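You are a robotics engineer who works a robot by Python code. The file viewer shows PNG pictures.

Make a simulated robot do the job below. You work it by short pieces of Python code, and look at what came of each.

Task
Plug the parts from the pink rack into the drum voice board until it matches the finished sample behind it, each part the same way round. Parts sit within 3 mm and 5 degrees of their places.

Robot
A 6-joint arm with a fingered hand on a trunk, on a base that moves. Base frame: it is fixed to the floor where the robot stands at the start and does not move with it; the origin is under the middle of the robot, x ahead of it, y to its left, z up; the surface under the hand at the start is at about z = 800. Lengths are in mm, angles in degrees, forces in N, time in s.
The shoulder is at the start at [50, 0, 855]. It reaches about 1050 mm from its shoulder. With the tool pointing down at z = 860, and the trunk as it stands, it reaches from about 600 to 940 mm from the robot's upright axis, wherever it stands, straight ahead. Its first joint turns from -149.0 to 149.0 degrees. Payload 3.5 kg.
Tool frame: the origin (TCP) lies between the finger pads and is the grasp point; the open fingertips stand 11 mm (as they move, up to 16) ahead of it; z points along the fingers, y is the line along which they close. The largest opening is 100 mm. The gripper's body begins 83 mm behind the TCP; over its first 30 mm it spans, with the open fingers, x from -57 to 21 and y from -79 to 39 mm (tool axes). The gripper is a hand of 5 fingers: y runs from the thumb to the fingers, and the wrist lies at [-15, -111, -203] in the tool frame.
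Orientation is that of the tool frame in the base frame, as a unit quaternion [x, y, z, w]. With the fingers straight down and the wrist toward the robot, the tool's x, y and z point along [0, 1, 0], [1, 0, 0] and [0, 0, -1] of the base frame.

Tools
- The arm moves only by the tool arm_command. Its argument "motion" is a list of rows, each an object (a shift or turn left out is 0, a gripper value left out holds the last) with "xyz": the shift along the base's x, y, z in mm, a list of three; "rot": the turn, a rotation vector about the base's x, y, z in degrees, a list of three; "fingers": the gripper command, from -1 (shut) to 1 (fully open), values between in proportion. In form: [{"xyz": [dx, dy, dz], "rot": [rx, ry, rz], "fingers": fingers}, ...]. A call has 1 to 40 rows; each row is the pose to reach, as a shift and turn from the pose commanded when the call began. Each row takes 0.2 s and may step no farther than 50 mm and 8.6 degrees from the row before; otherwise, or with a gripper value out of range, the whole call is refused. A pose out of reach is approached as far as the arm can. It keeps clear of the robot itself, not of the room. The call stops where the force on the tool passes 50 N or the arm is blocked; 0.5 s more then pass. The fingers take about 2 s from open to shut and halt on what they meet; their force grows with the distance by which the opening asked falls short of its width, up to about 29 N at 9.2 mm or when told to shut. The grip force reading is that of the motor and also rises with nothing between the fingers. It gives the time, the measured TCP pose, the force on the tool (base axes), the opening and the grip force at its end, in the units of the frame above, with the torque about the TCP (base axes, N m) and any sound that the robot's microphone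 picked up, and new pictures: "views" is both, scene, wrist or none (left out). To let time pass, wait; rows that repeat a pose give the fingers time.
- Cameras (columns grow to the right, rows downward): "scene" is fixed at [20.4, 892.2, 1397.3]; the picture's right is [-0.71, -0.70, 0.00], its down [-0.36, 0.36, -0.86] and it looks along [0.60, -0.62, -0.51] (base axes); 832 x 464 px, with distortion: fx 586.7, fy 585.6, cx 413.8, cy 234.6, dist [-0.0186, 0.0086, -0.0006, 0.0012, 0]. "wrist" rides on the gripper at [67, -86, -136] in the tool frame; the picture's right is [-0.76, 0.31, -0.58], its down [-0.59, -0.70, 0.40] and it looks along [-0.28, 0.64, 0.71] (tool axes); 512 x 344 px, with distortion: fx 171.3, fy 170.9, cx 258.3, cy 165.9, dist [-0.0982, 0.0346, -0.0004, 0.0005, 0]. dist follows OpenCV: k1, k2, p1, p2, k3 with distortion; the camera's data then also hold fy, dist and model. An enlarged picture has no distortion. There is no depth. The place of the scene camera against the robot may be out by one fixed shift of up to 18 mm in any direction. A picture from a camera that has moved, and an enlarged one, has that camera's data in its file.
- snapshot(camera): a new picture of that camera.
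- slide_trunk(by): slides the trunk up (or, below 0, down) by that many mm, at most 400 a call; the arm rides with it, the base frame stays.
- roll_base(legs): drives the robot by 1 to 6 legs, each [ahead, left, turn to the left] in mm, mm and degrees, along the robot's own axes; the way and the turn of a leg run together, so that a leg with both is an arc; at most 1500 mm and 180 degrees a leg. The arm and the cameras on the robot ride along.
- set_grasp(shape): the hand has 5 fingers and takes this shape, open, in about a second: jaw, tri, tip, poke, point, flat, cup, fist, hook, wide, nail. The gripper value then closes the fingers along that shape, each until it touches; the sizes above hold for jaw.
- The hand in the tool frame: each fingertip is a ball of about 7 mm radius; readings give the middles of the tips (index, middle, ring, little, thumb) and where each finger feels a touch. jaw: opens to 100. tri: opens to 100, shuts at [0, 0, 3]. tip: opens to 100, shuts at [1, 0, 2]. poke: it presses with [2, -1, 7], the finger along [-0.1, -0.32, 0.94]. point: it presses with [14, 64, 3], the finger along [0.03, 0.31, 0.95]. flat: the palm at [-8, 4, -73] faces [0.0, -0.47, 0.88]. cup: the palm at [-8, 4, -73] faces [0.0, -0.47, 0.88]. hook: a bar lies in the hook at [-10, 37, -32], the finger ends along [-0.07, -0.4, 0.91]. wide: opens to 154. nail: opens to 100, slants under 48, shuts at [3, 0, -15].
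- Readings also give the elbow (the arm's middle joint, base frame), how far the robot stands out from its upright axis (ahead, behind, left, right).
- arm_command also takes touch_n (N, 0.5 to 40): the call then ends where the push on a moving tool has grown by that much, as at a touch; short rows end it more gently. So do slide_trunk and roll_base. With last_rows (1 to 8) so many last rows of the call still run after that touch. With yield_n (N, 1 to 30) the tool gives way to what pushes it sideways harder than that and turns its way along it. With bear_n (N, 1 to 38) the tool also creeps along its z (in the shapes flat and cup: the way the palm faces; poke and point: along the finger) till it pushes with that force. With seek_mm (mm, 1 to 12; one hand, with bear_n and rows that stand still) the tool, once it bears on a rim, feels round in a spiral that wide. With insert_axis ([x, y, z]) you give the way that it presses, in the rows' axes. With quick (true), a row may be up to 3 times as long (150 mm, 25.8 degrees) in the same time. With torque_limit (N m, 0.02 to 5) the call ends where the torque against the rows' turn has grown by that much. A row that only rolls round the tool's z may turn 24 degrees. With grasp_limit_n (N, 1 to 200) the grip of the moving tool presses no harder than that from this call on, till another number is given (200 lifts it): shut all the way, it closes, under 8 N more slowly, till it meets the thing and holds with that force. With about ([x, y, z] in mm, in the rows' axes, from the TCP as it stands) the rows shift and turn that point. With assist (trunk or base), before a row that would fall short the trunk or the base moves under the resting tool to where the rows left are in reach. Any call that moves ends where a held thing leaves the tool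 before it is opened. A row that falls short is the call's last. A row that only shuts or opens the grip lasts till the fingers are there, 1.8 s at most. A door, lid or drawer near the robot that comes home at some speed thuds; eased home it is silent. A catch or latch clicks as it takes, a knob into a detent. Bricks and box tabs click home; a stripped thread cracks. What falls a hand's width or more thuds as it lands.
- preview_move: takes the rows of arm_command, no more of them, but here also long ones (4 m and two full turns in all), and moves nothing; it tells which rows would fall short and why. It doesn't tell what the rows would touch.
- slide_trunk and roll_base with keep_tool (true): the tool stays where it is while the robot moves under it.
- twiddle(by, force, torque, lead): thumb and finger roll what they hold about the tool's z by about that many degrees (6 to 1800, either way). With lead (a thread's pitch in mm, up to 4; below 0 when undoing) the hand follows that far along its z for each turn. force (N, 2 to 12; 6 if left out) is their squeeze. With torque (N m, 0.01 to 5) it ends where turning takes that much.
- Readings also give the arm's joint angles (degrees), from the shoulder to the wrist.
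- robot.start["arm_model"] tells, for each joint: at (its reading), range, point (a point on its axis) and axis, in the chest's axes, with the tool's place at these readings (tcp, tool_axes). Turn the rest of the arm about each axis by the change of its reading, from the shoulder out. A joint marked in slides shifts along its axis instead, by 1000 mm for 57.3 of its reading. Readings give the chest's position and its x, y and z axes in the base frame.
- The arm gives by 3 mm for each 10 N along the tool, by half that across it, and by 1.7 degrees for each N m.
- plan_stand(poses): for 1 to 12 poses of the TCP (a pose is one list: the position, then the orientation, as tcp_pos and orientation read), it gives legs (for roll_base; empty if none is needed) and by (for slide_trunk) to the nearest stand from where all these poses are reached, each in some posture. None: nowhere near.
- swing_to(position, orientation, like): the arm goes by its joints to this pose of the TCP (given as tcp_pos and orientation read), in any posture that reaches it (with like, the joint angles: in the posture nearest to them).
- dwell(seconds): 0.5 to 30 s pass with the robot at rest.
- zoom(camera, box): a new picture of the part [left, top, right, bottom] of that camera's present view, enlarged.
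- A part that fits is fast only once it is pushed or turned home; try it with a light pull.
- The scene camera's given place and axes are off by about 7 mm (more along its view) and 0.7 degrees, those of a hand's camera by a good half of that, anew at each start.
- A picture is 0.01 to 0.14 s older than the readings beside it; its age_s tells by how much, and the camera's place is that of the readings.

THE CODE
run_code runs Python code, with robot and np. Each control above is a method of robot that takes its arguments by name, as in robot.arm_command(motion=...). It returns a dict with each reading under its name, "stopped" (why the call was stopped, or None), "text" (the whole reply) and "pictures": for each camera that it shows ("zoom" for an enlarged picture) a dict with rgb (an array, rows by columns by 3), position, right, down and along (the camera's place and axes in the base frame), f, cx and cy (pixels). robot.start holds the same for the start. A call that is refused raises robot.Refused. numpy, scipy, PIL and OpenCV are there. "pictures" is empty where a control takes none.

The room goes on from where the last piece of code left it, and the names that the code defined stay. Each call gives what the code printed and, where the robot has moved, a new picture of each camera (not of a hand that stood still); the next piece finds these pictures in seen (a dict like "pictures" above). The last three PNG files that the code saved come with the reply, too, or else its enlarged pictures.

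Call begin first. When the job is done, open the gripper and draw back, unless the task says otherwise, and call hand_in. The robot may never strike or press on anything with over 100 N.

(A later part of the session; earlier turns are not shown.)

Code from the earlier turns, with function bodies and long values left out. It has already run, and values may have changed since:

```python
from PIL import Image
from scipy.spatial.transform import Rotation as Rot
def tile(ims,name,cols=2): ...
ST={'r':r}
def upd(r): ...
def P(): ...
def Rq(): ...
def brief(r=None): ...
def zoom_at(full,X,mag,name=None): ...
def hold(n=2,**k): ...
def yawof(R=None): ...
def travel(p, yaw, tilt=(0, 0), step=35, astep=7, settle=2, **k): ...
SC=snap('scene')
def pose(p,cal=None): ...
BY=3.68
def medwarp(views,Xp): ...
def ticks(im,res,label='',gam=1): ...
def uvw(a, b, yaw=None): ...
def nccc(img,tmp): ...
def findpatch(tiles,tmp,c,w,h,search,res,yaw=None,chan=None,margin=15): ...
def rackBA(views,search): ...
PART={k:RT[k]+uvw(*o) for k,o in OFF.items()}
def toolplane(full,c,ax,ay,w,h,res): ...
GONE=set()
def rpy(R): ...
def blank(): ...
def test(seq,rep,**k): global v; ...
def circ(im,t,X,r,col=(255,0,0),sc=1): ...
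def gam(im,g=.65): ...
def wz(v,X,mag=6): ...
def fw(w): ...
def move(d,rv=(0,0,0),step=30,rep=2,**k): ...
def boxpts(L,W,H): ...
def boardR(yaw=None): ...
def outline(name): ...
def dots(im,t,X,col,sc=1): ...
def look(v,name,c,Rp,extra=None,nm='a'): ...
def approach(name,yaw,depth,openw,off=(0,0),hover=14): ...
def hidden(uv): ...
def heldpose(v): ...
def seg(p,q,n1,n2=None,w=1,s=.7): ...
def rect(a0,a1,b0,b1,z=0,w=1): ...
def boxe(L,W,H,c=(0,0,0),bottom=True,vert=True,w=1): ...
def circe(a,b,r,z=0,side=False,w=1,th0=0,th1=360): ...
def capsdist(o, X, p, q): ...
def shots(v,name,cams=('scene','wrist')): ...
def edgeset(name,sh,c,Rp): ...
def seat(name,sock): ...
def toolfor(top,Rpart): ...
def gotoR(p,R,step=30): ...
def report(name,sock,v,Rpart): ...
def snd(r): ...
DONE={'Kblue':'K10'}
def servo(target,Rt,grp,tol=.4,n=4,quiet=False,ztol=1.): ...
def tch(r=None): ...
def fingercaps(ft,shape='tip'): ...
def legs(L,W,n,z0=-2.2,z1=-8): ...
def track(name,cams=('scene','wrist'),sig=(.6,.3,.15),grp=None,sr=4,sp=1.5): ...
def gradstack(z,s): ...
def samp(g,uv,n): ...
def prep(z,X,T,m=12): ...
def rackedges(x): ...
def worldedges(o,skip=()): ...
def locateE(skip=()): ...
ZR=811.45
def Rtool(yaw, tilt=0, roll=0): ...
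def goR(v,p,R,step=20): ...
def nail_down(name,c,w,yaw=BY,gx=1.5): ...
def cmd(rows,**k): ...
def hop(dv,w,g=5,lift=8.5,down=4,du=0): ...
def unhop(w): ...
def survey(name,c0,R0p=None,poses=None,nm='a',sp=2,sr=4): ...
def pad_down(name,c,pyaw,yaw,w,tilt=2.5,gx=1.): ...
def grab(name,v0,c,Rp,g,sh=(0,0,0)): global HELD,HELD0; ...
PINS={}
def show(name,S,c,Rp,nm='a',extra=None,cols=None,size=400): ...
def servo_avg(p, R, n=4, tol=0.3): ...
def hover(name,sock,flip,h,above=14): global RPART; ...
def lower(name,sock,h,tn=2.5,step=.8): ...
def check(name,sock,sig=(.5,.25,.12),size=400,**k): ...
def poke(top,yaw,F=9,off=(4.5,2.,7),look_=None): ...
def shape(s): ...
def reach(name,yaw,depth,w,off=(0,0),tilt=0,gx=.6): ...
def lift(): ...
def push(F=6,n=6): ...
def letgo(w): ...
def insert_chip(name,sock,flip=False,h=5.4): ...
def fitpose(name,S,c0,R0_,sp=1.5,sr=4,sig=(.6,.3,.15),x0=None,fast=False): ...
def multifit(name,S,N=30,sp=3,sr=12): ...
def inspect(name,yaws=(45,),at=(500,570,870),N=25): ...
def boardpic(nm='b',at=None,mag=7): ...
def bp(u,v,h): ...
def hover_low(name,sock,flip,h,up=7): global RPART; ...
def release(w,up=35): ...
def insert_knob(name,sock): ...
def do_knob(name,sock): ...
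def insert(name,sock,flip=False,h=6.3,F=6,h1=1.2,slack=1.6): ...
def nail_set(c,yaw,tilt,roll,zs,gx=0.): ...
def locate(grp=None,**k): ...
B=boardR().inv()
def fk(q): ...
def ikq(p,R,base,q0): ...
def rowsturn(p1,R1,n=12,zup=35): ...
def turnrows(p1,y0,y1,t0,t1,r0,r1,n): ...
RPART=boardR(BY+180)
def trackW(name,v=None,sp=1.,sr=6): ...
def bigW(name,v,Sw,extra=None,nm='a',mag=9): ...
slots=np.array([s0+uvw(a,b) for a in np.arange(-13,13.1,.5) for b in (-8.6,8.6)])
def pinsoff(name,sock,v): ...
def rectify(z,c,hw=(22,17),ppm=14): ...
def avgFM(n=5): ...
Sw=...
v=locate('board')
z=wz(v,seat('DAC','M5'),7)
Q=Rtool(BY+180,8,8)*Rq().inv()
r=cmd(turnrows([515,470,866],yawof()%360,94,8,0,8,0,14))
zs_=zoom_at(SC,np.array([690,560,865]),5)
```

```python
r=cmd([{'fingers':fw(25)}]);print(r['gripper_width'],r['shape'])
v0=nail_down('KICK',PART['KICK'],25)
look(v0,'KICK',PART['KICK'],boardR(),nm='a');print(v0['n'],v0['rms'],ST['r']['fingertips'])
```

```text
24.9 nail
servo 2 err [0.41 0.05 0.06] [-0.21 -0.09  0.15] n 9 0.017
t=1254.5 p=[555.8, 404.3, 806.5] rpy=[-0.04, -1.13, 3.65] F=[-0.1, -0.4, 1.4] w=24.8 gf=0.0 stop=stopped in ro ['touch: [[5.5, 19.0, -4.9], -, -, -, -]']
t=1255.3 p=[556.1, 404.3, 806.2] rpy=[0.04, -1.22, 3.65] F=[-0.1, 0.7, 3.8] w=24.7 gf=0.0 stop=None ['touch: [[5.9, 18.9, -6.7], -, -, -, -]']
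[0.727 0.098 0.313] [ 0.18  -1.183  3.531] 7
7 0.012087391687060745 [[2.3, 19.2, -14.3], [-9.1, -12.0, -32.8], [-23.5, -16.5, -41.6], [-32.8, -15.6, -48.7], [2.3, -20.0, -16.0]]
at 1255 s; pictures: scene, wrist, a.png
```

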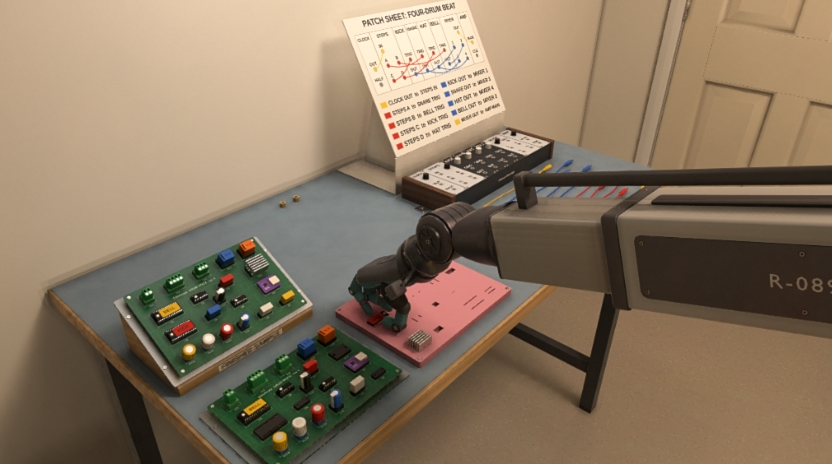

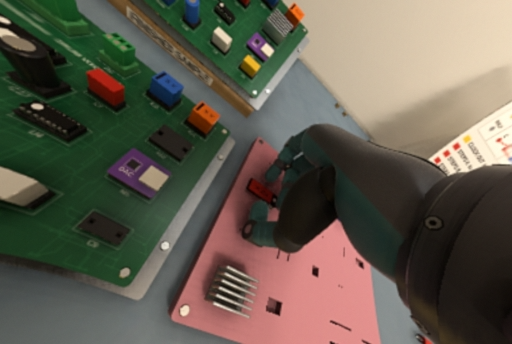

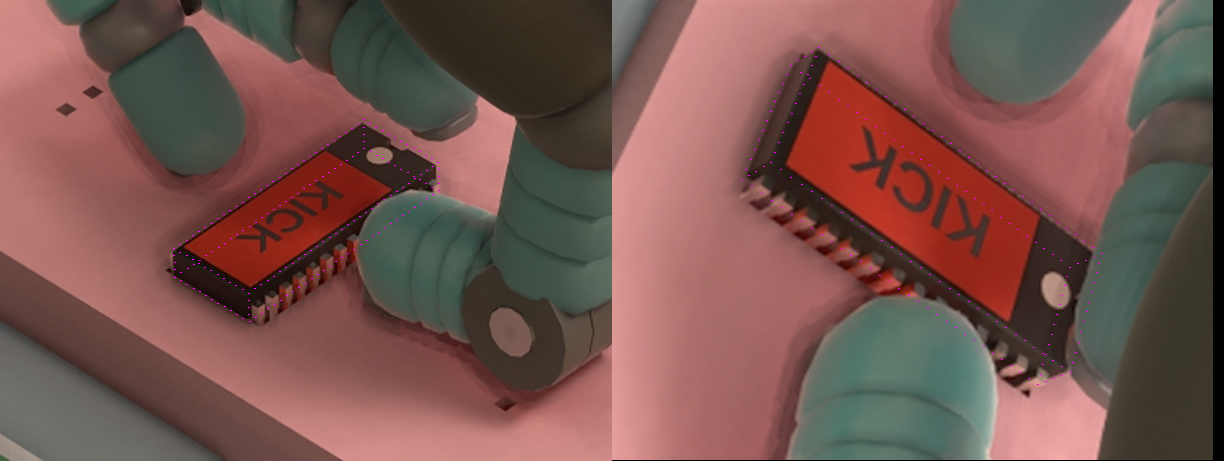

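```python
GONE.add('KICK')
r=cmd([{'fingers':-1}]*2,grasp_limit_n=5,bear_n=3);print(brief()[:135],tch(),r['fingertips'][0],r['fingertips'][4])
if r['gripper_force']<3.5: r=hold(2);print(brief()[:135],tch())
d=uvw(-12,5);L=8.
rows=[[0,0,L*.45],[0,0,L*.85],[0,0,L],d*.35+[0,0,L],d+[0,0,L],d+[0,0,L-1.5],d+[0,0,L-3.5],d+[0,0,L-3.5]]
r=cmd([{'xyz':list(map(float,x_))} for x_ in rows]);print(brief()[:135],tch(),r['fingertips'][0],r['fingertips'][4],r['stopped'])
v=locate(None);look(v,'KICK',PART['KICK']+d+[0,0,3.3],boardR(),nm='a');print(v['true']-v0['true'])
```

```text
t=1257.4 p=[555.4, 404.5, 806.4] rpy=[0.21, -1.06, 3.65] F=[-1.4, -0.2, 4.4] w=8.4 gf=5.0 stop=None ['touch: [[2.1, 9.3, -10.2], -, -, -, [-0.1, -7.7, -7.6]]'] [4.5, 10.5, -14.4] [2.9, -12.8, -15.2]
t=1259.5 p=[556.9, 412.8, 812.7] rpy=[0.21, -1.06, 3.48] F=[-8.6, -8.7, 9.8] w=8.8 gf=4.6 stop=None ['touch: [[-0.3, 10.2, -7.5], -, -, -, [0.5, -7.1, -8.8]]'] [3.3, 11.1, -14.1] [0.9, -12.0, -16.1] None
[1.722 8.927 7.082]
at 1260 s; pictures: scene, wrist, a.png
```

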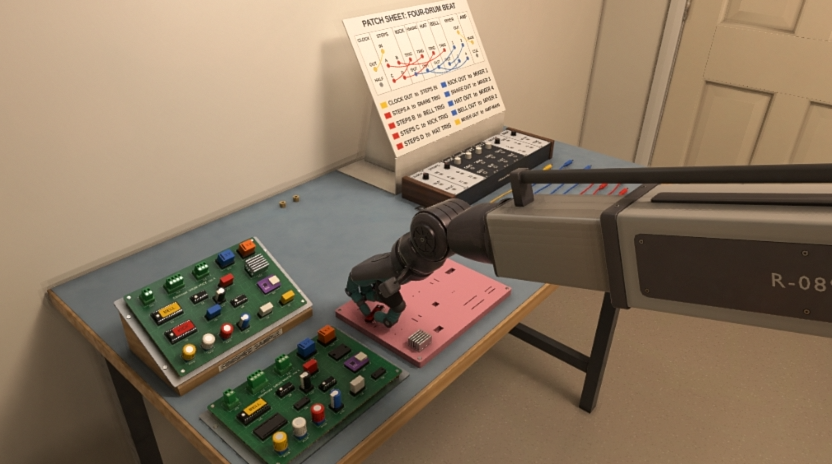

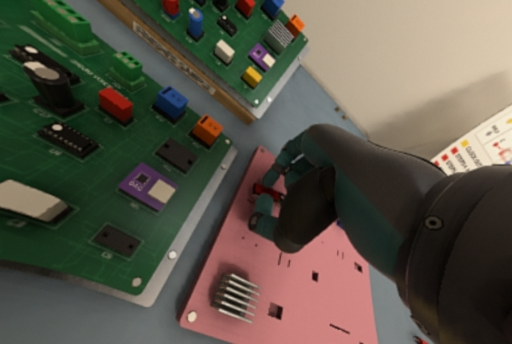

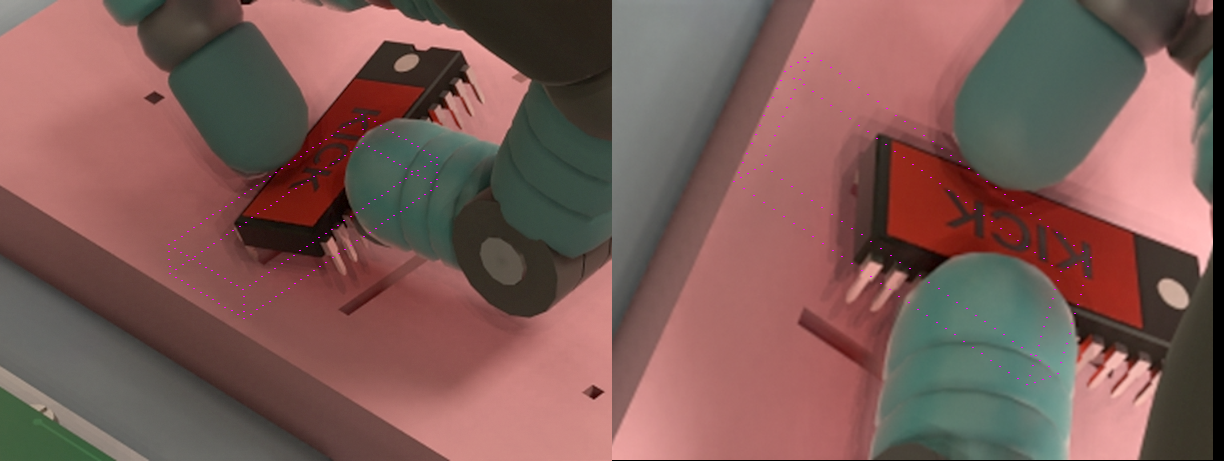

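```python
HELD=dict(name='KICK',c=v['Rt'].inv().apply(PART['KICK']+uvw(-3,3)+[0,0,9]-v['true']),R=v['Rt'].inv()*boardR()*Rot.from_rotvec([0,-18,0],degrees=True));HELD0=dict(HELD)
Sk=shots(v,'KICK');res=[];rng=np.random.default_rng(1)
for i in range(25):
    x0=rng.normal(0,1,6)*[1.5,1.5,1.5,7,5,4]*(i>0);res.append(fitpose('KICK',Sk,HELD['c'],HELD['R'],4,15,(1.,.5,.3),x0,True))
res.sort(key=lambda a:a[3]);print([round(a[3]) for a in res[:6]])
c,Rp,x,fn=fitpose('KICK',Sk,res[0][0],res[0][1],2,6,(.3,.15));HELD['c'],HELD['R']=c,Rp
cw,Rw=heldpose(v);print(c,B.apply(cw-PART['KICK']),(B*Rw).as_rotvec(degrees=True))
Pn=PINS['KICK'];print(Pn.min(0),Pn.max(0))
for a in (-16.5,16.5):
    for b in (-7.6,7.6): q=cw+Rw.apply([a,b,Pn[:,2].min()]);print(a,b,B.apply(q-np.r_[PART['KICK'][:2],ZR]).round(1))
show('KICK',Sk,c,Rp,'a',size=460)
z=zoom_at(SC,PART['KICK']+uvw(-8,0),18);Image.fromarray(gam(z['rgb'],.6)).save('b.png')
```

```text
[-695, -686, -685, -683, -681, -674]
[ -5.214   3.203 -11.339] [-2.087  6.407  7.61 ] [-17.618 -11.631   8.339]
[-16.51  -7.65  -8.1 ] [16.51  7.65 -8.1 ]
-16.5 -7.6 [-15.5  -5.9   4.2]
-16.5 7.6 [-17.1   8.4  -0.6]
16.5 -7.6 [16.5 -0.2 10. ]
16.5 7.6 [14.8 14.1  5.2]
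at 1260 s; pictures: a.png, b.png
```

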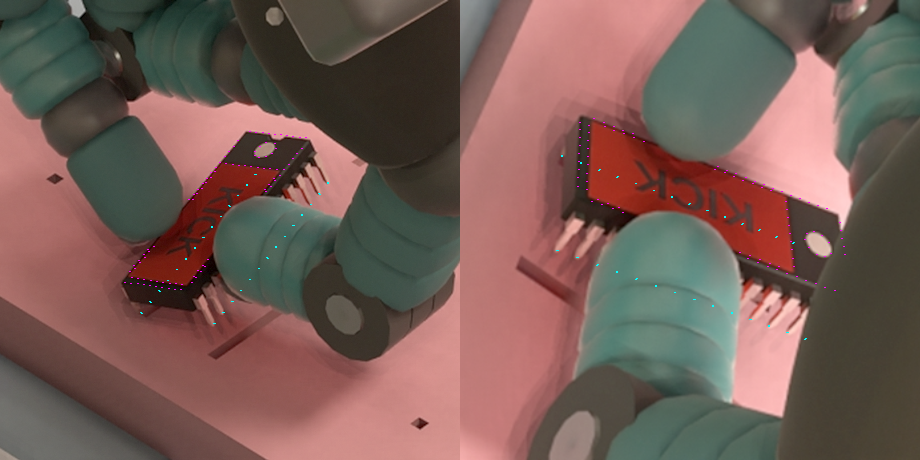

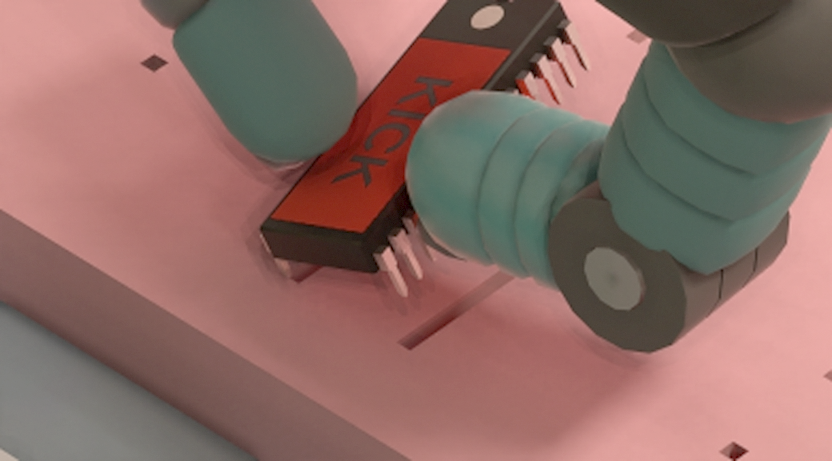

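```python
r=cmd([{'xyz':[-2.6,-3.6,2.8]},{'xyz':[-2.8,-4,5]},{'xyz':[-2.8,-4,6.5]},{'xyz':[-2.8,-4,6.5]}]);print(brief()[:135],tch(),r['fingertips'][0],r['fingertips'][4],r['stopped'])
def refit(name,v,N=16,sd=(1,1,1,5,6,4)):
    Sk=shots(v,name);res=[];rng=np.random.default_rng(1)
    for i in range(N):
        x0=rng.normal(0,1,6)*sd*(i>0);res.append(fitpose(name,Sk,HELD['c'],HELD['R'],4,15,(1.,.5,.3),x0,True))
    res.sort(key=lambda a:a[3]);print([round(a[3]) for a in res[:6]])
    c,Rp,x,fn=fitpose(name,Sk,res[0][0],res[0][1],2,6,(.3,.15));HELD['c'],HELD['R']=c,Rp
    cw,Rw=heldpose(v);print('c',c.round(1),'world',B.apply(cw-PART['KICK']).round(1),(B*Rw).as_rotvec(degrees=True).round(1))
    print([B.apply(cw+Rw.apply([a,b,-8.1])-np.r_[PART['KICK'][:2],ZR]).round(1).tolist() for a in (-16.5,16.5) for b in (-7.6,7.6)])
    show(name,Sk,c,Rp,'a',size=460);return cw,Rw
v=locate(None);cw,Rw=refit('KICK',v)
```

```text
t=1260.6 p=[556.1, 412.6, 815.3] rpy=[0.05, -0.89, 3.49] F=[0.0, -0.5, 0.8] w=7.0 gf=5.3 stop=None ['touch: [[-1.2, 7.3, -7.9], -, -, -, [-0.2, -7.4, -7.0]]'] [4.4, 10.9, -15.4] [3.7, -13.3, -13.8] None
[-831, -829, -829, -821, -820, -820]
c [ -4.5   0.5 -10. ] world [-2.3  3.1  8.7] [ -7.4 -10.   -2.1]
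[[-17.5, -5.1, 3.5], [-16.8, 10.0, 1.6], [14.9, -6.0, 9.3], [15.7, 9.1, 7.4]]
at 1261 s; pictures: scene, wrist, a.png
```

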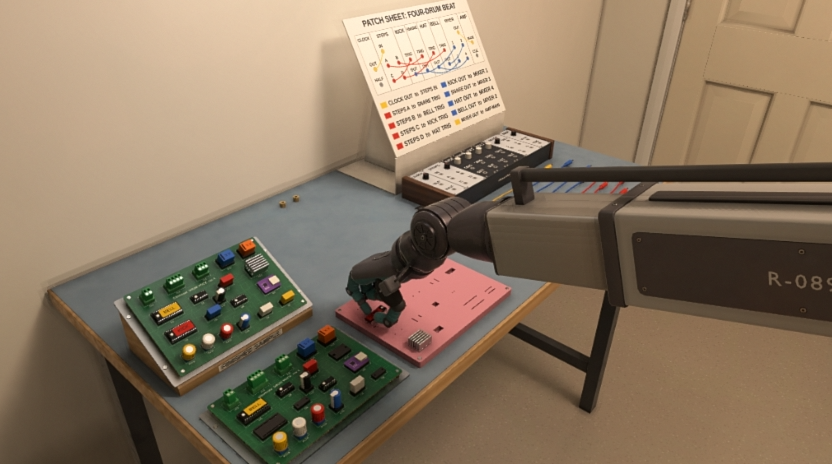

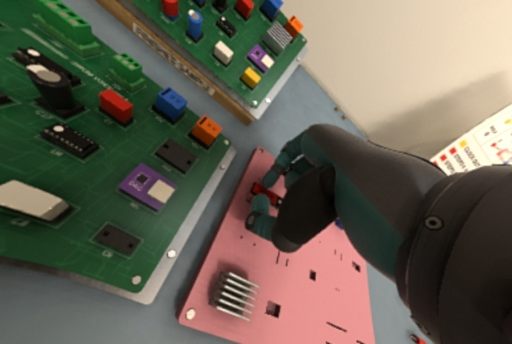

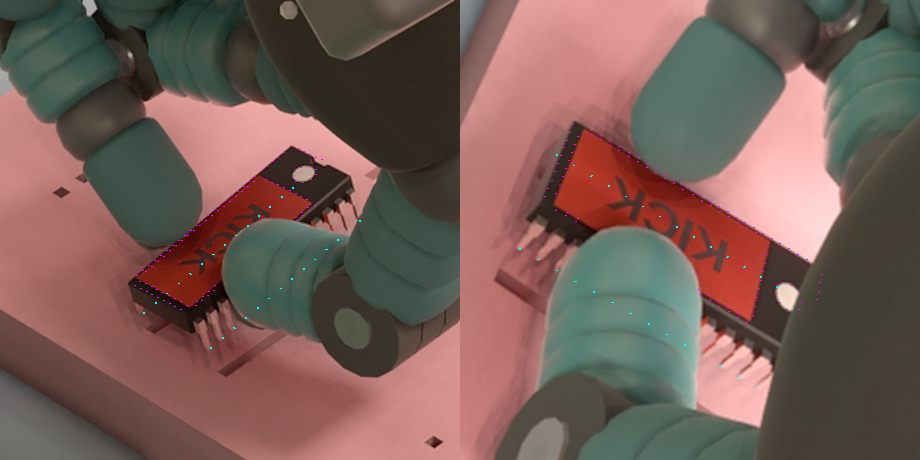

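```python
d=uvw(-10.5,3.2);rv=uvw(0,8)+uvw(1.5,0)+[0,0,1.5]
rows=[{'xyz':(d*f+[0,0,z_]).tolist(),'rot':(rv*g).tolist()} for f,z_,g in ((.15,1,.5),(.6,1,1),(1,1,1),(1,-1,1),(1,-3.2,1),(1,-3.8,1),(1,-3.8,1))]
r=cmd(rows);print(brief()[:135],tch(),r['fingertips'][0],r['fingertips'][4],r['stopped'])
v=locate(None);cw,Rw=refit('KICK',v)
```

```text
t=1262.1 p=[559.2, 422.3, 811.3] rpy=[8.25, -2.55, 4.94] F=[-0.1, 0.0, 0.9] w=7.8 gf=4.7 stop=None ['touch: [[0.1, 10.4, -7.6], -, -, -, [-1.5, -6.7, -8.3]]'] [3.9, 10.9, -15.0] [2.2, -12.1, -14.3] None
[-650, -649, -649, -649, -649, -649]
c [ -3.8   1.6 -11.4] world [-12.7   7.    5.6] [-10.7  -1.9   3.6]
[[-28.3, -3.0, 3.3], [-29.2, 11.9, 0.5], [4.6, -0.9, 4.2], [3.7, 14.0, 1.4]]
at 1262 s; pictures: scene, wrist, a.png
```

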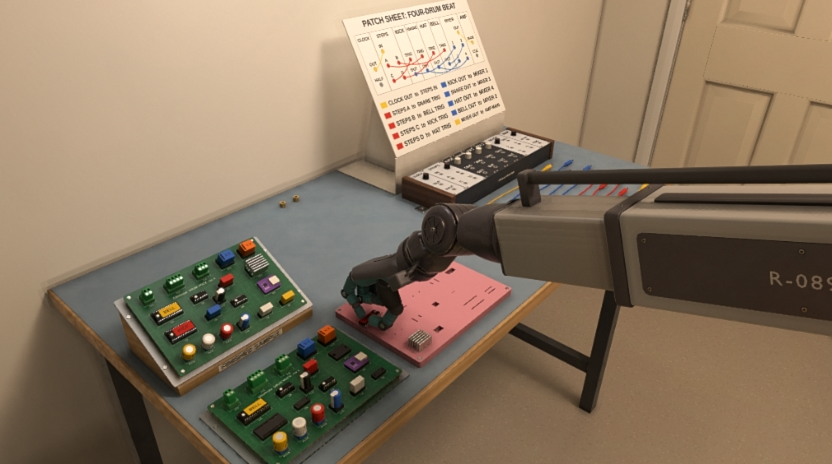

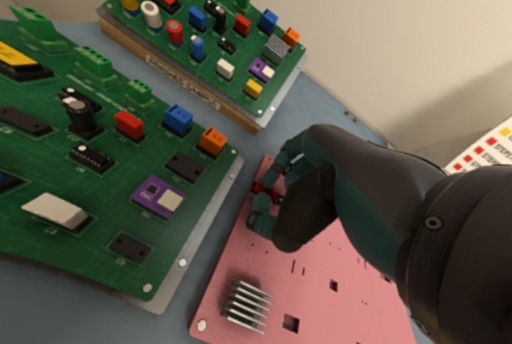

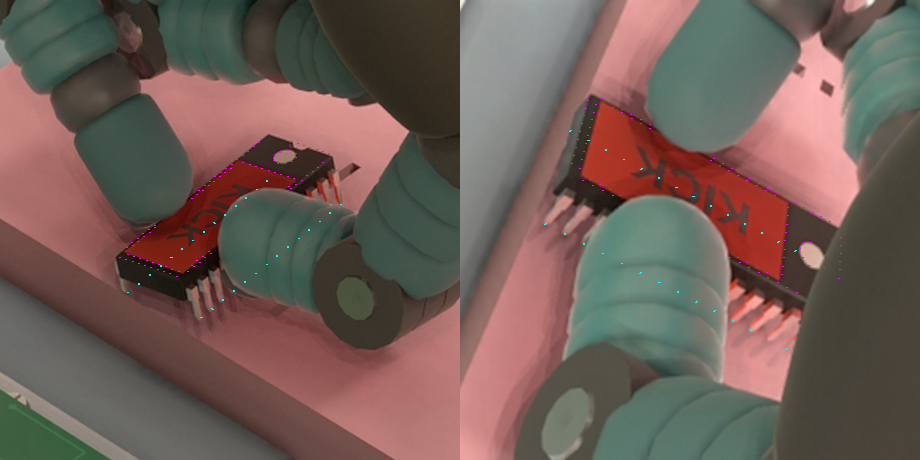

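```python
r=move([0,0,-1],rep=1);print(r['wrist_force'])
r=cmd([{'fingers':fw(25)}]);r=hold(2);print(brief()[:135],tch())
move([0,0,10],step=3,rep=0);move([0,0,36],rep=0);upd(robot.set_grasp(shape='tip'));print(brief())
cK,RK=survey('KICK',PART['KICK']+uvw(-12.3,5.5)+[0,0,3.35],boardR()*Rot.from_rotvec([0,0,3],degrees=True))
```

```text
[-0.1, -0.8, 1.1]
t=1264.9 p=[559.5, 423.5, 810.9] rpy=[8.25, -2.55, 4.94] F=[-0.2, -0.6, -0.6] w=25.2 gf=0.1 stop=None []
t=1267.7 p=[561.0, 422.7, 856.5] rpy=[8.25, -2.56, 5.1] F=[0.1, 0.4, 0.6] w=99.8 gf=0.1 stop=None
KICK stands at [563.084 416.099 818.802] [-11.885   8.562   2.682] [-1.391  0.441  2.713]
at 1271 s; pictures: scene, wrist, a.png
```

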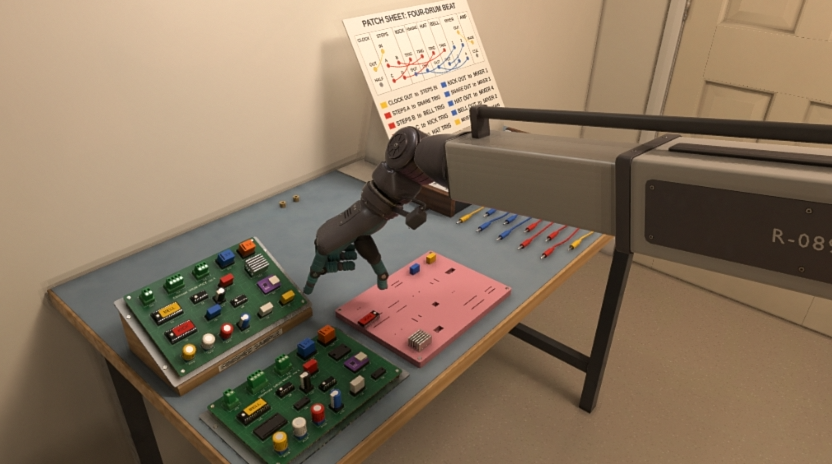

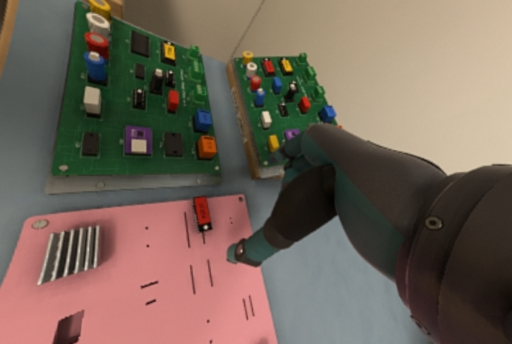

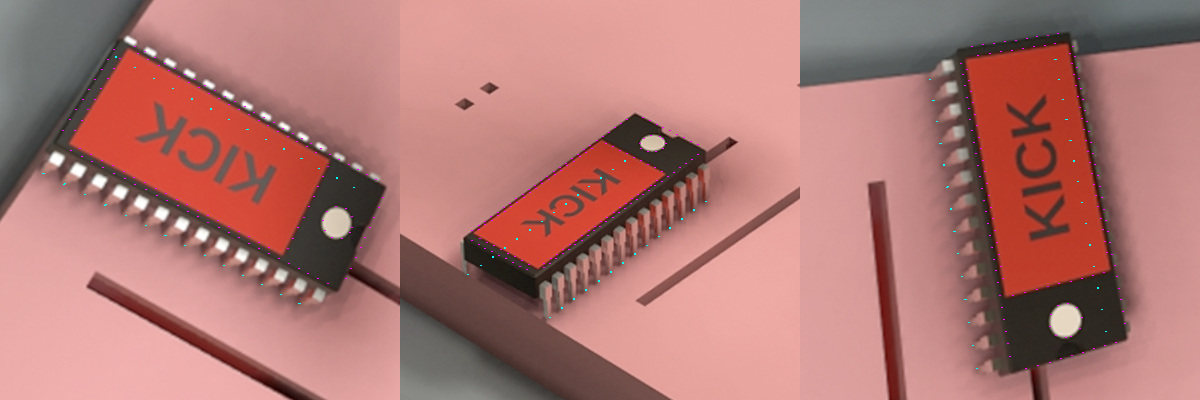

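```python
cK=np.r_[cK[:2],ZR+8.0];RK=boardR()*Rot.from_rotvec([0,0,2.7],degrees=True)
cmd([{'fingers':fw(46)}]);print(ST['r']['fingertips'])
travel((565,410,862),0,settle=0)
R=Rtool(-90+BY+2.7,-.5);tg=np.r_[cK[:2],ZR+8]-R.apply([1.,-.3,3])
travel((tg[0],tg[1],858),-90+BY+2.7,settle=0);gotoR(tg+[0,0,17],R);print(brief(),ST['r']['joint angles'])
v=locate(None);print(v['true'],P(),v['n'],v['rms'],rpy(v['Rt']),tg)
look(v,'KICK',cK,RK,nm='a')
```

```text
[[0.0, 28.5, 3.9], [-9.0, -11.9, -32.3], [-23.8, -16.9, -40.0], [-33.1, -16.1, -49.7], [-0.4, -32.0, 2.8]]
t=1278.9 p=[561.5, 414.4, 840.3] rpy=[-0.37, -0.44, -83.69] F=[-1.2, 0.5, 0.2] w=49.8 gf=0.0 stop=None [-11.3, 75.9, 0.0, 12.4, -37.4, -82.5, 103.0]
edge fix used 1 0.000812522866482368
[562.737 413.107 840.814] [561.5 414.4 840.3] 195 0 [ -0.339  -0.437 -83.767] [562.12  415.716 822.453]
at 1279 s; pictures: scene, wrist, a.png
```

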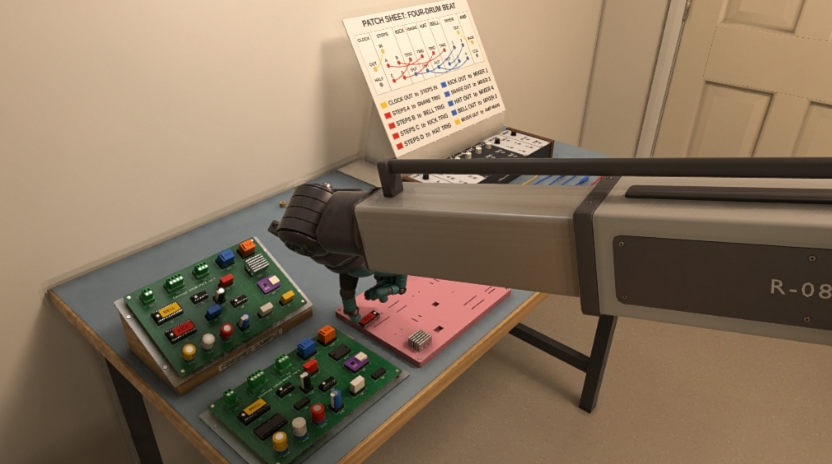

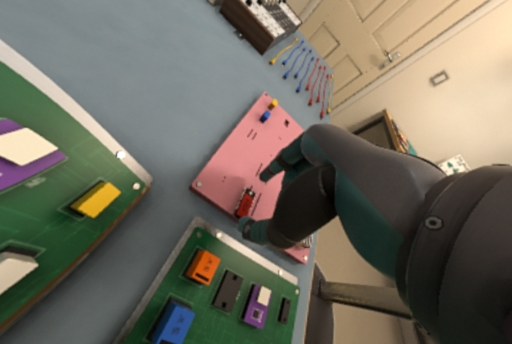

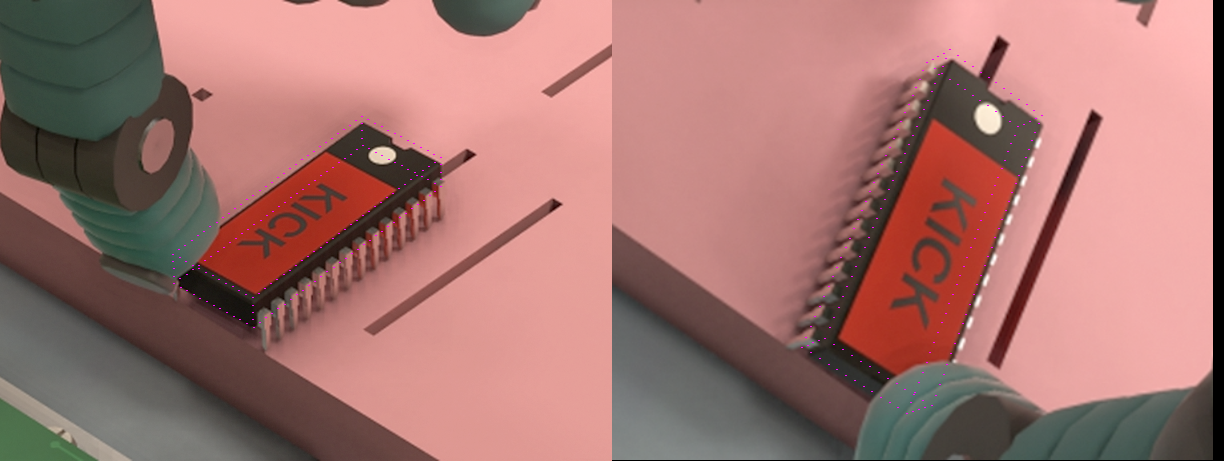

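```python
cK[2]=818.8
def relfix(name,c,Rp,v):
    # where the standing part seems to be from the wrist camera, slid along the ray to its known height
    sh=dict(z=wz(v,c-[0,0,2],6.5),p=np.zeros(3),R=Rot.identity());c2,R2,x,fn=fitpose(name,[sh],c,Rp,sp=2,sr=1.5,sig=(1,.5,.25,.12))
    o=pose(sh['z'])[0];c3=o+(c2-o)*(c[2]-o[2])/(c2[2]-o[2]);print('rel',(c2-c).round(2),(c3-c).round(2),x[3:].round(1),round(fn));return c3-c
e=relfix('KICK',cK,RK,v);v['true']=v['true']-e
goR(v,tg+[0,0,10],R,step=3);v=locate(None);e=relfix('KICK',cK,RK,v);v['true']=v['true']-e;print(v['true']-tg)
d=(tg-v['true'])*[1,1,0]
if np.linalg.norm(d)>.6: move(d,rep=2)
r=move([0,0,-6],step=2,rep=0,touch_n=3)
if not r['stopped']: r=move([0,0,-8],step=.6,rep=0,touch_n=2.)
print(brief()[:135],tch(),r['fingertips'][0],r['fingertips'][4])
v0=locate(None);e=relfix('KICK',cK,RK,v0);print(v0['true']-tg,v0['true']-e-tg,rpy(v0['Rt']))
look(v0,'KICK',cK,RK,nm='a')
```

```text
rel [-2.   -2.16 -2.86] [-0.89 -0.43  0.  ] [-0.1  2.2 -1.3] -463
edge fix used 1 0.0008268606691785862
rel [-1.15 -0.05 -0.1 ] [-1.11  0.01  0.  ] [ 0.6 -0.1  0. ] -508
[ 0.18  -0.59   9.662]
t=1283.8 p=[562.1, 417.9, 823.2] rpy=[0.11, -0.01, -83.23] F=[-0.7, 0.3, 1.0] w=50.0 gf=0.1 stop=stopped in row 7: the force on the too ['touch: [[2.0, 33.7, 11.3], -, -, -, -]'] [1.1, 29.1, 3.8] [-0.4, -32.0, 2.8]
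edge fix used 0 9
rel [-1.53 -0.67 -0.8 ] [-1.2  -0.12  0.  ] [ 0.4 -0.2  0.1] -494
[-0.098  0.242  0.411] [1.099 0.362 0.411] [  0.127  -0.105 -83.192]
at 1284 s; pictures: scene, wrist, a.png
```

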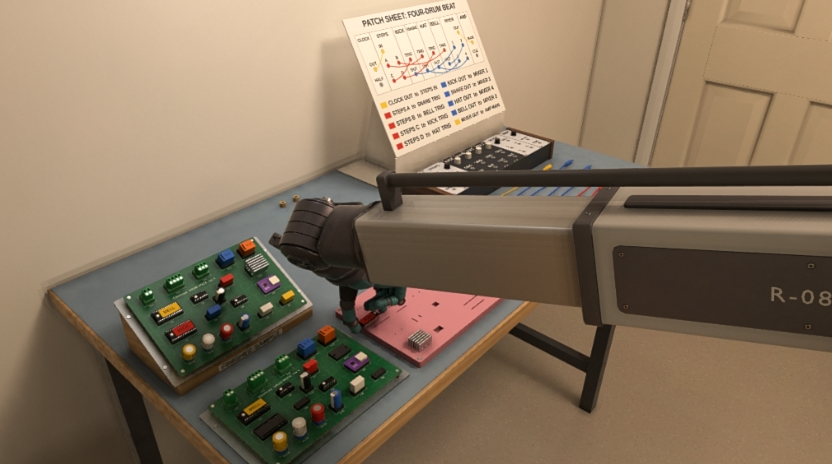

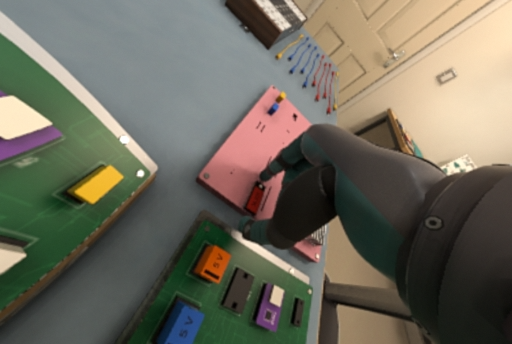

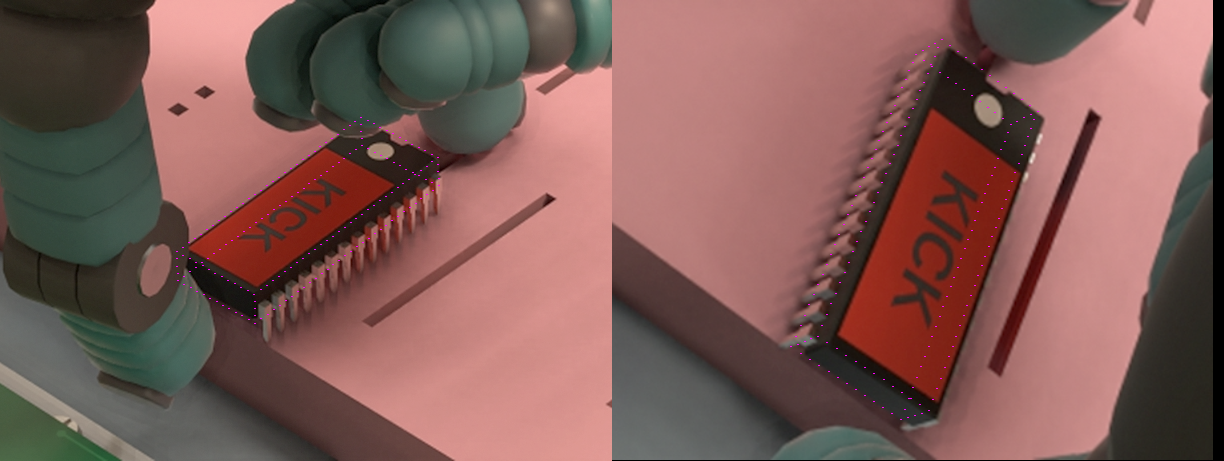

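```python
Rr=Rq();ab=Rr.apply([2,33.7,11.3]);Q=Rot.from_rotvec(Rr.apply([-2.6,0,0]),degrees=True);d=ab-Q.apply(ab);print(d)
rv=Q.as_rotvec(degrees=True)
r=cmd([{'xyz':(d*.5+[0,0,1.2]).tolist(),'rot':(rv*.5).tolist()},{'xyz':(d+[0,0,1.5]).tolist(),'rot':rv.tolist()},{'xyz':(d+[0,0,1.5]).tolist(),'rot':rv.tolist()},{'xyz':(d+[0,0,1.5]).tolist(),'rot':rv.tolist()}]);print(brief()[:135],tch())
r=move([0,0,-4],step=.5,rep=0,touch_n=1.8);print(brief()[:135],tch())
r=move([0,0,-.8]);print(brief()[:135],tch(),r['fingertips'][0],r['fingertips'][4])
v0=locate(None);e=relfix('KICK',cK,RK,v0);ft=np.array(r['fingertips']);print('tips',v0['true']+v0['Rt'].apply(ft[[0,4]]),rpy(v0['Rt']))
look(v0,'KICK',cK+e,RK,nm='a')
```

```text
[-0.053  0.475 -1.54 ]
t=1284.7 p=[561.7, 418.0, 823.6] rpy=[0.42, -2.66, -83.24] F=[-0.6, -0.7, 0.2] w=50.0 gf=0.0 stop=None []
t=1286.6 p=[559.9, 418.2, 821.6] rpy=[0.42, -2.66, -83.24] F=[-0.1, 0.4, 0.7] w=49.6 gf=0.0 stop=stopped in row 7: the force on the too ['touch: [[1.0, 30.5, 10.2], -, -, -, -]']
t=1287.6 p=[559.7, 418.1, 821.3] rpy=[0.28, -3.0, -83.24] F=[-1.3, 1.2, 3.0] w=47.1 gf=0.0 stop=None ['touch: [[2.7, 34.5, 11.3], -, -, -, -]'] [1.1, 30.0, 3.7] [-0.5, -30.3, 2.9]
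edge fix used 0 9
rel [-1.37 -0.99 -1.32] [-0.82  0.03  0.  ] [ 0.4 -0.2 -0.1] -480
tips [[565.727 386.168 818.295]
 [557.16  445.834 815.882]] [  0.483  -3.041 -83.357]
at 1288 s; pictures: scene, wrist, a.png
```

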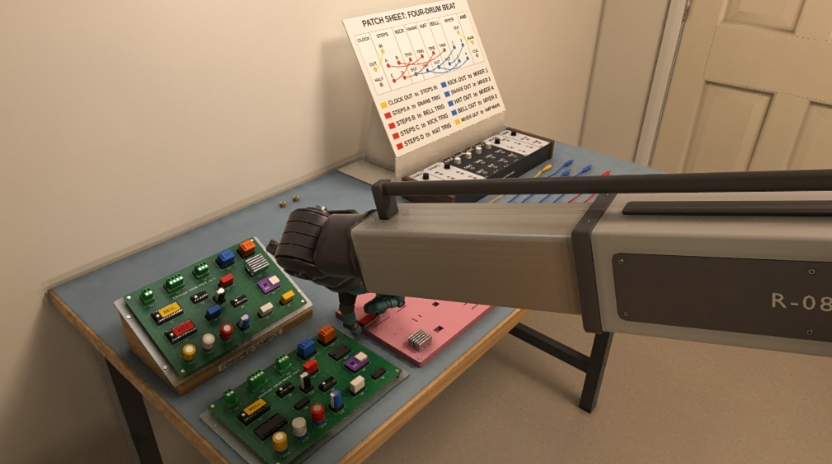

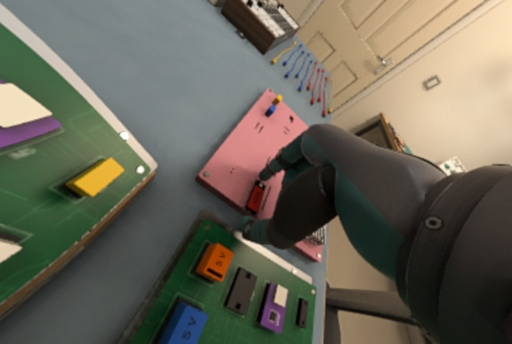

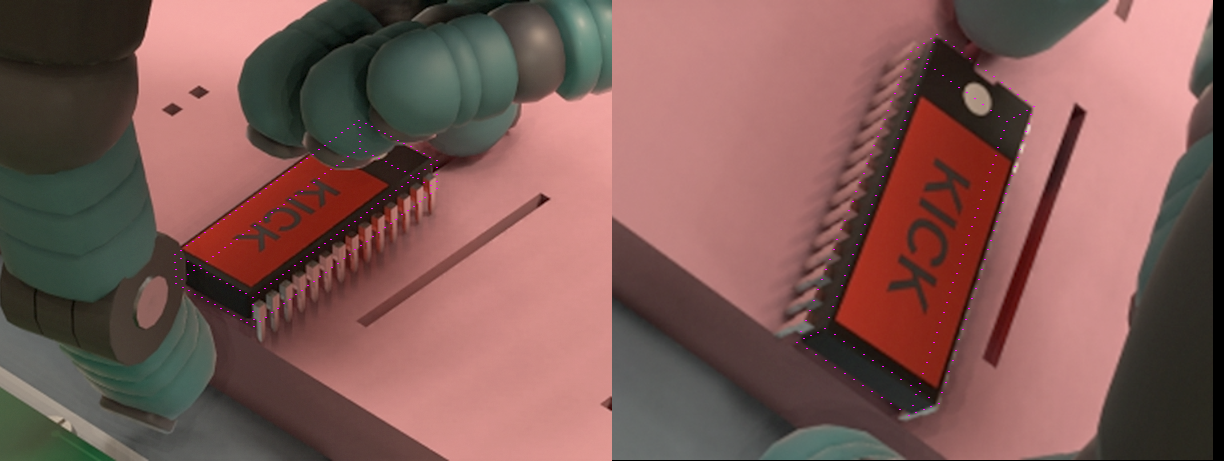

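```python
Rr=Rq();ab=Rr.apply([2,34,11.3]);Q=Rot.from_rotvec(Rr.apply([.8,0,0]),degrees=True);d=ab-Q.apply(ab)+[.9,0,0];rv=Q.as_rotvec(degrees=True)
r=cmd([{'xyz':(d+[0,0,2.5]).tolist(),'rot':rv.tolist()}]*3+[{'xyz':(d+[0,0,1]).tolist(),'rot':rv.tolist()}]+[{'xyz':(d+[0,0,.2]).tolist(),'rot':rv.tolist()}]*3);print(brief()[:135],tch())
v0=locate(None);e=relfix('KICK',cK,RK,v0);ft=np.array(r['fingertips']);print('tips',v0['true']+v0['Rt'].apply(ft[[0,4]]),rpy(v0['Rt']))
grab('KICK',v0,cK+e,RK,3.5)
v=locate(None);ft=np.array(ST['r']['fingertips']);print('tips',v['true']+v['Rt'].apply(ft[[0,4]]),rpy(v['Rt']))
cw,Rw=refit('KICK',v,N=6,sd=(1,1.5,.3,1,1,2))
```

```text
t=1289.1 p=[560.9, 417.5, 821.2] rpy=[0.21, -2.31, -83.24] F=[0.8, 0.4, 0.2] w=54.4 gf=0.1 stop=None []
edge fix used 0 9
rel [-1.42 -0.74 -1.02] [-0.98  0.02  0.  ] [ 0.5 -0.3  0.1] -483
tips [[565.206 383.255 818.338]
 [558.04  445.552 817.33 ]] [  0.217  -2.201 -83.352]
t=1295.7 p=[560.4, 417.3, 821.5] rpy=[0.21, -2.31, -83.24] F=[-0.2, -0.2, 1.2] w=33.8 gf=4.0 stop=None ['touch: [[2.2, 15.7, 6.3], -, -, -, [-0.3, -24.7, 3.0]]'] [1.1, 17.3, 3.4] [-0.3, -30.5, 3.3]
edge fix used 0 9
tips [[564.92  398.474 819.424]
 [558.008 445.758 817.634]] [  0.227  -2.26  -83.362]
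[-800, -766, -678, -573, -572, -568]
c [ 0.5 -5.7  1.9] world [-17.1   7.5   3.9] [-0.4  0.3  3.8]
[[-33.1, -1.3, 0.6], [-34.1, 13.9, 0.5], [-0.2, 0.9, 0.5], [-1.2, 16.1, 0.3]]
at 1296 s; pictures: scene, wrist, a.png
```

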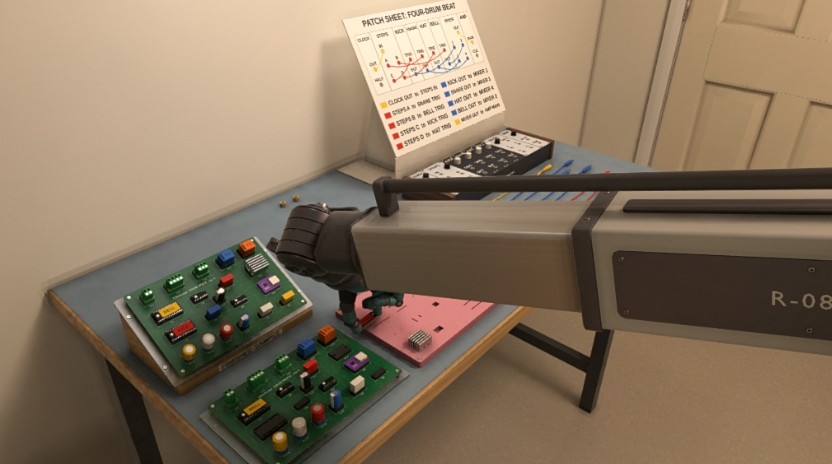

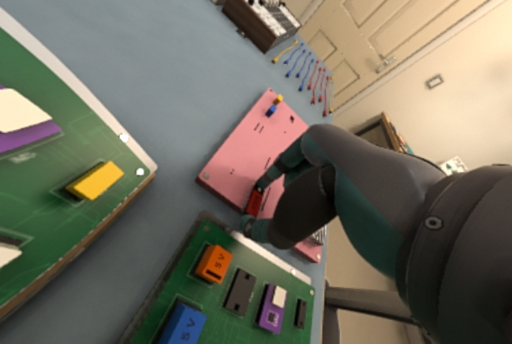

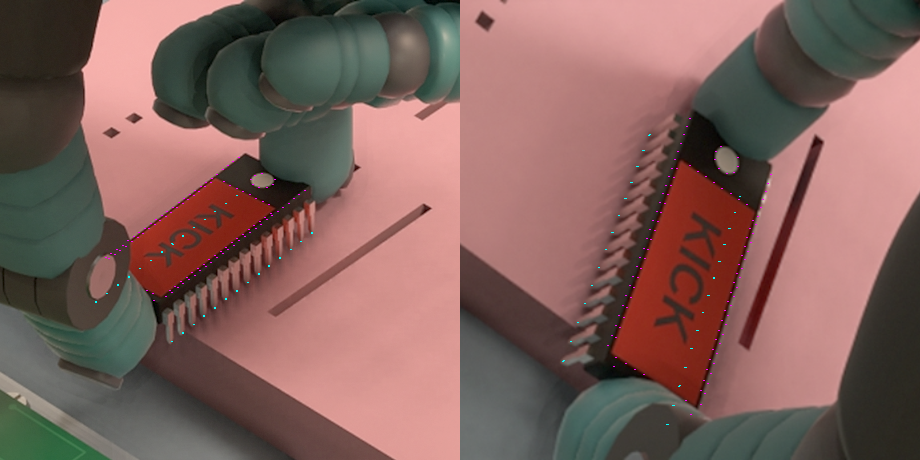

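```python
HELD0=dict(HELD)
r=move([0,0,6],step=1.5,rep=1);print('lift',r['wrist_force'],r['gripper_force'],tch(),r['fingertips'][0],r['fingertips'][4])
if not tch(): raise RuntimeError('nothing held')
move([0,0,858-P()[2]],step=8,rep=0)
travel((535,440,860),5,step=25,astep=7,settle=0);print(brief()[:125],tch())
if not tch(): raise RuntimeError('lost')
S=inspect('KICK',(60,),at=(497,590,866),N=10)
print(ST['r']['fingertips'],ST['r']['gripper_width'])
```

```text
lift [-0.3, 0.6, 0.2] 3.6 ['touch: [[0.8, 11.8, 4.0], -, -, -, [-0.1, -23.7, 2.9]]'] [1.1, 17.3, 3.4] [-0.3, -30.5, 3.3]
t=1301.3 p=[534.7, 441.2, 858.8] rpy=[-0.41, -0.06, 5.03] F=[0.2, 0.0, 0.3] w=33.2 gf=3.5 stop=None ['touch: [[-0.4, 12.5, 2.8], -, -, -, [1.2, -23.4, 2.4]]']
3.7 ['touch: [[-0.4, 12.6, 3.1], -, -, -, [0.9, -24.3, 3.4]]']
best [-867, -863, -862, -862, -859]
held c [ 0.72 -5.46  1.99] (was [ 0.48 -5.67  1.87] ) r [ 2.   0.3 -1.7] tool axes [0.4 2.  1.8] -806
[[0.8, 17.5, 4.0], [-9.2, -14.6, -42.0], [-23.2, -18.6, -48.8], [-32.0, -18.0, -56.4], [1.6, -29.7, 2.8]] 32.8
at 1304 s; pictures: scene, wrist, a.png
```

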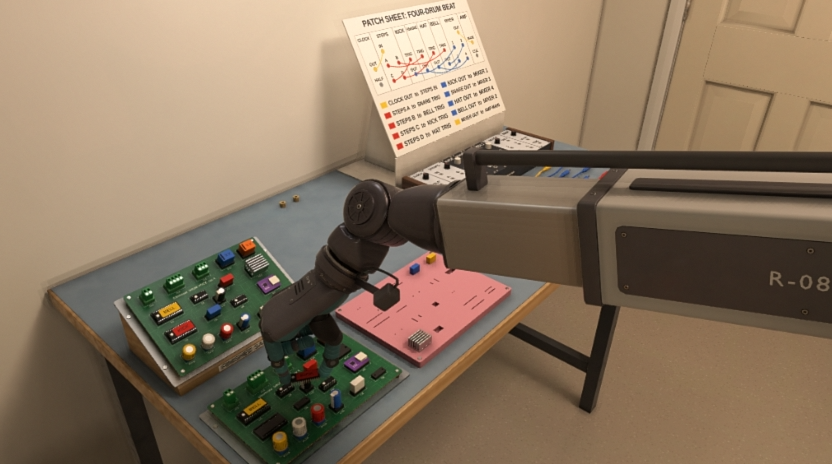

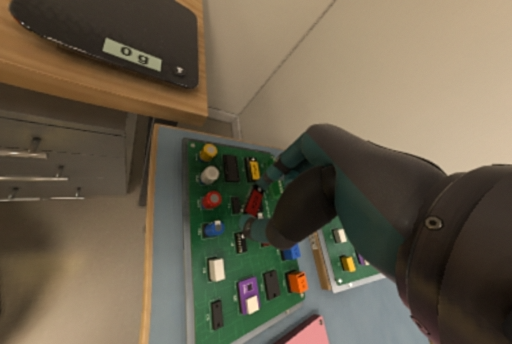

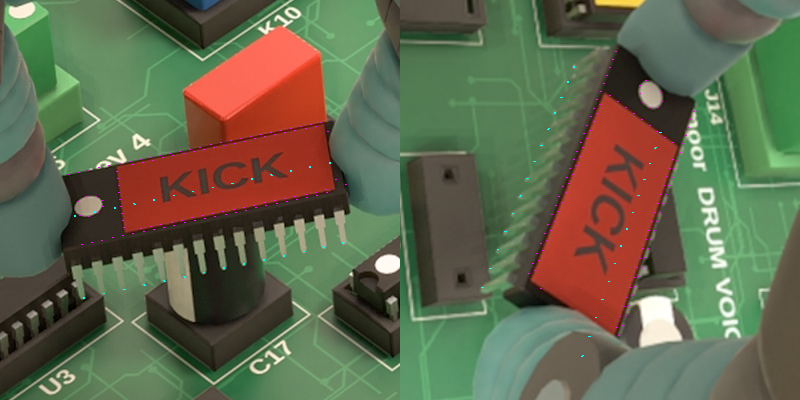

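```python
c0,R0h=HELD['c'].copy(),HELD['R']
v=hover('KICK','U2',True,5.4);ims=check('KICK','U2',sp=.5,sr=1.5,size=460);tile(ims,'a');print(HELD['c']-c0,rpy(v['Rt']),ST['aimerr'])
```

```text
servo 4 err [ 0.19 -0.12  0.32] aim err [ 0.04 -0.02  0.06] [-0.11  0.13  0.03] n 16
c [ 0.31 -5.45  2.6 ] r [ 2.1 -1.4 -0.5] -790 w 31.3 4.0 [0.8, 17.5, 4.0] [0.0, -30.4, 3.5] ['touch: [[0.2, 12.5, 3.2], -, -, -, [-0.2, -24.2, 3.6]]']
top off [-0.18  0.25  4.48] pins off [-0.43  0.26] rot [0.1 1.9 1.2] F [1.0, 0.5, -0.7] w 31.3 None
[-0.415  0.01   0.608] [-1.508 -3.012 94.589] [ 0.037 -0.023  0.   ]
at 1312 s; pictures: scene, wrist, a.png
```

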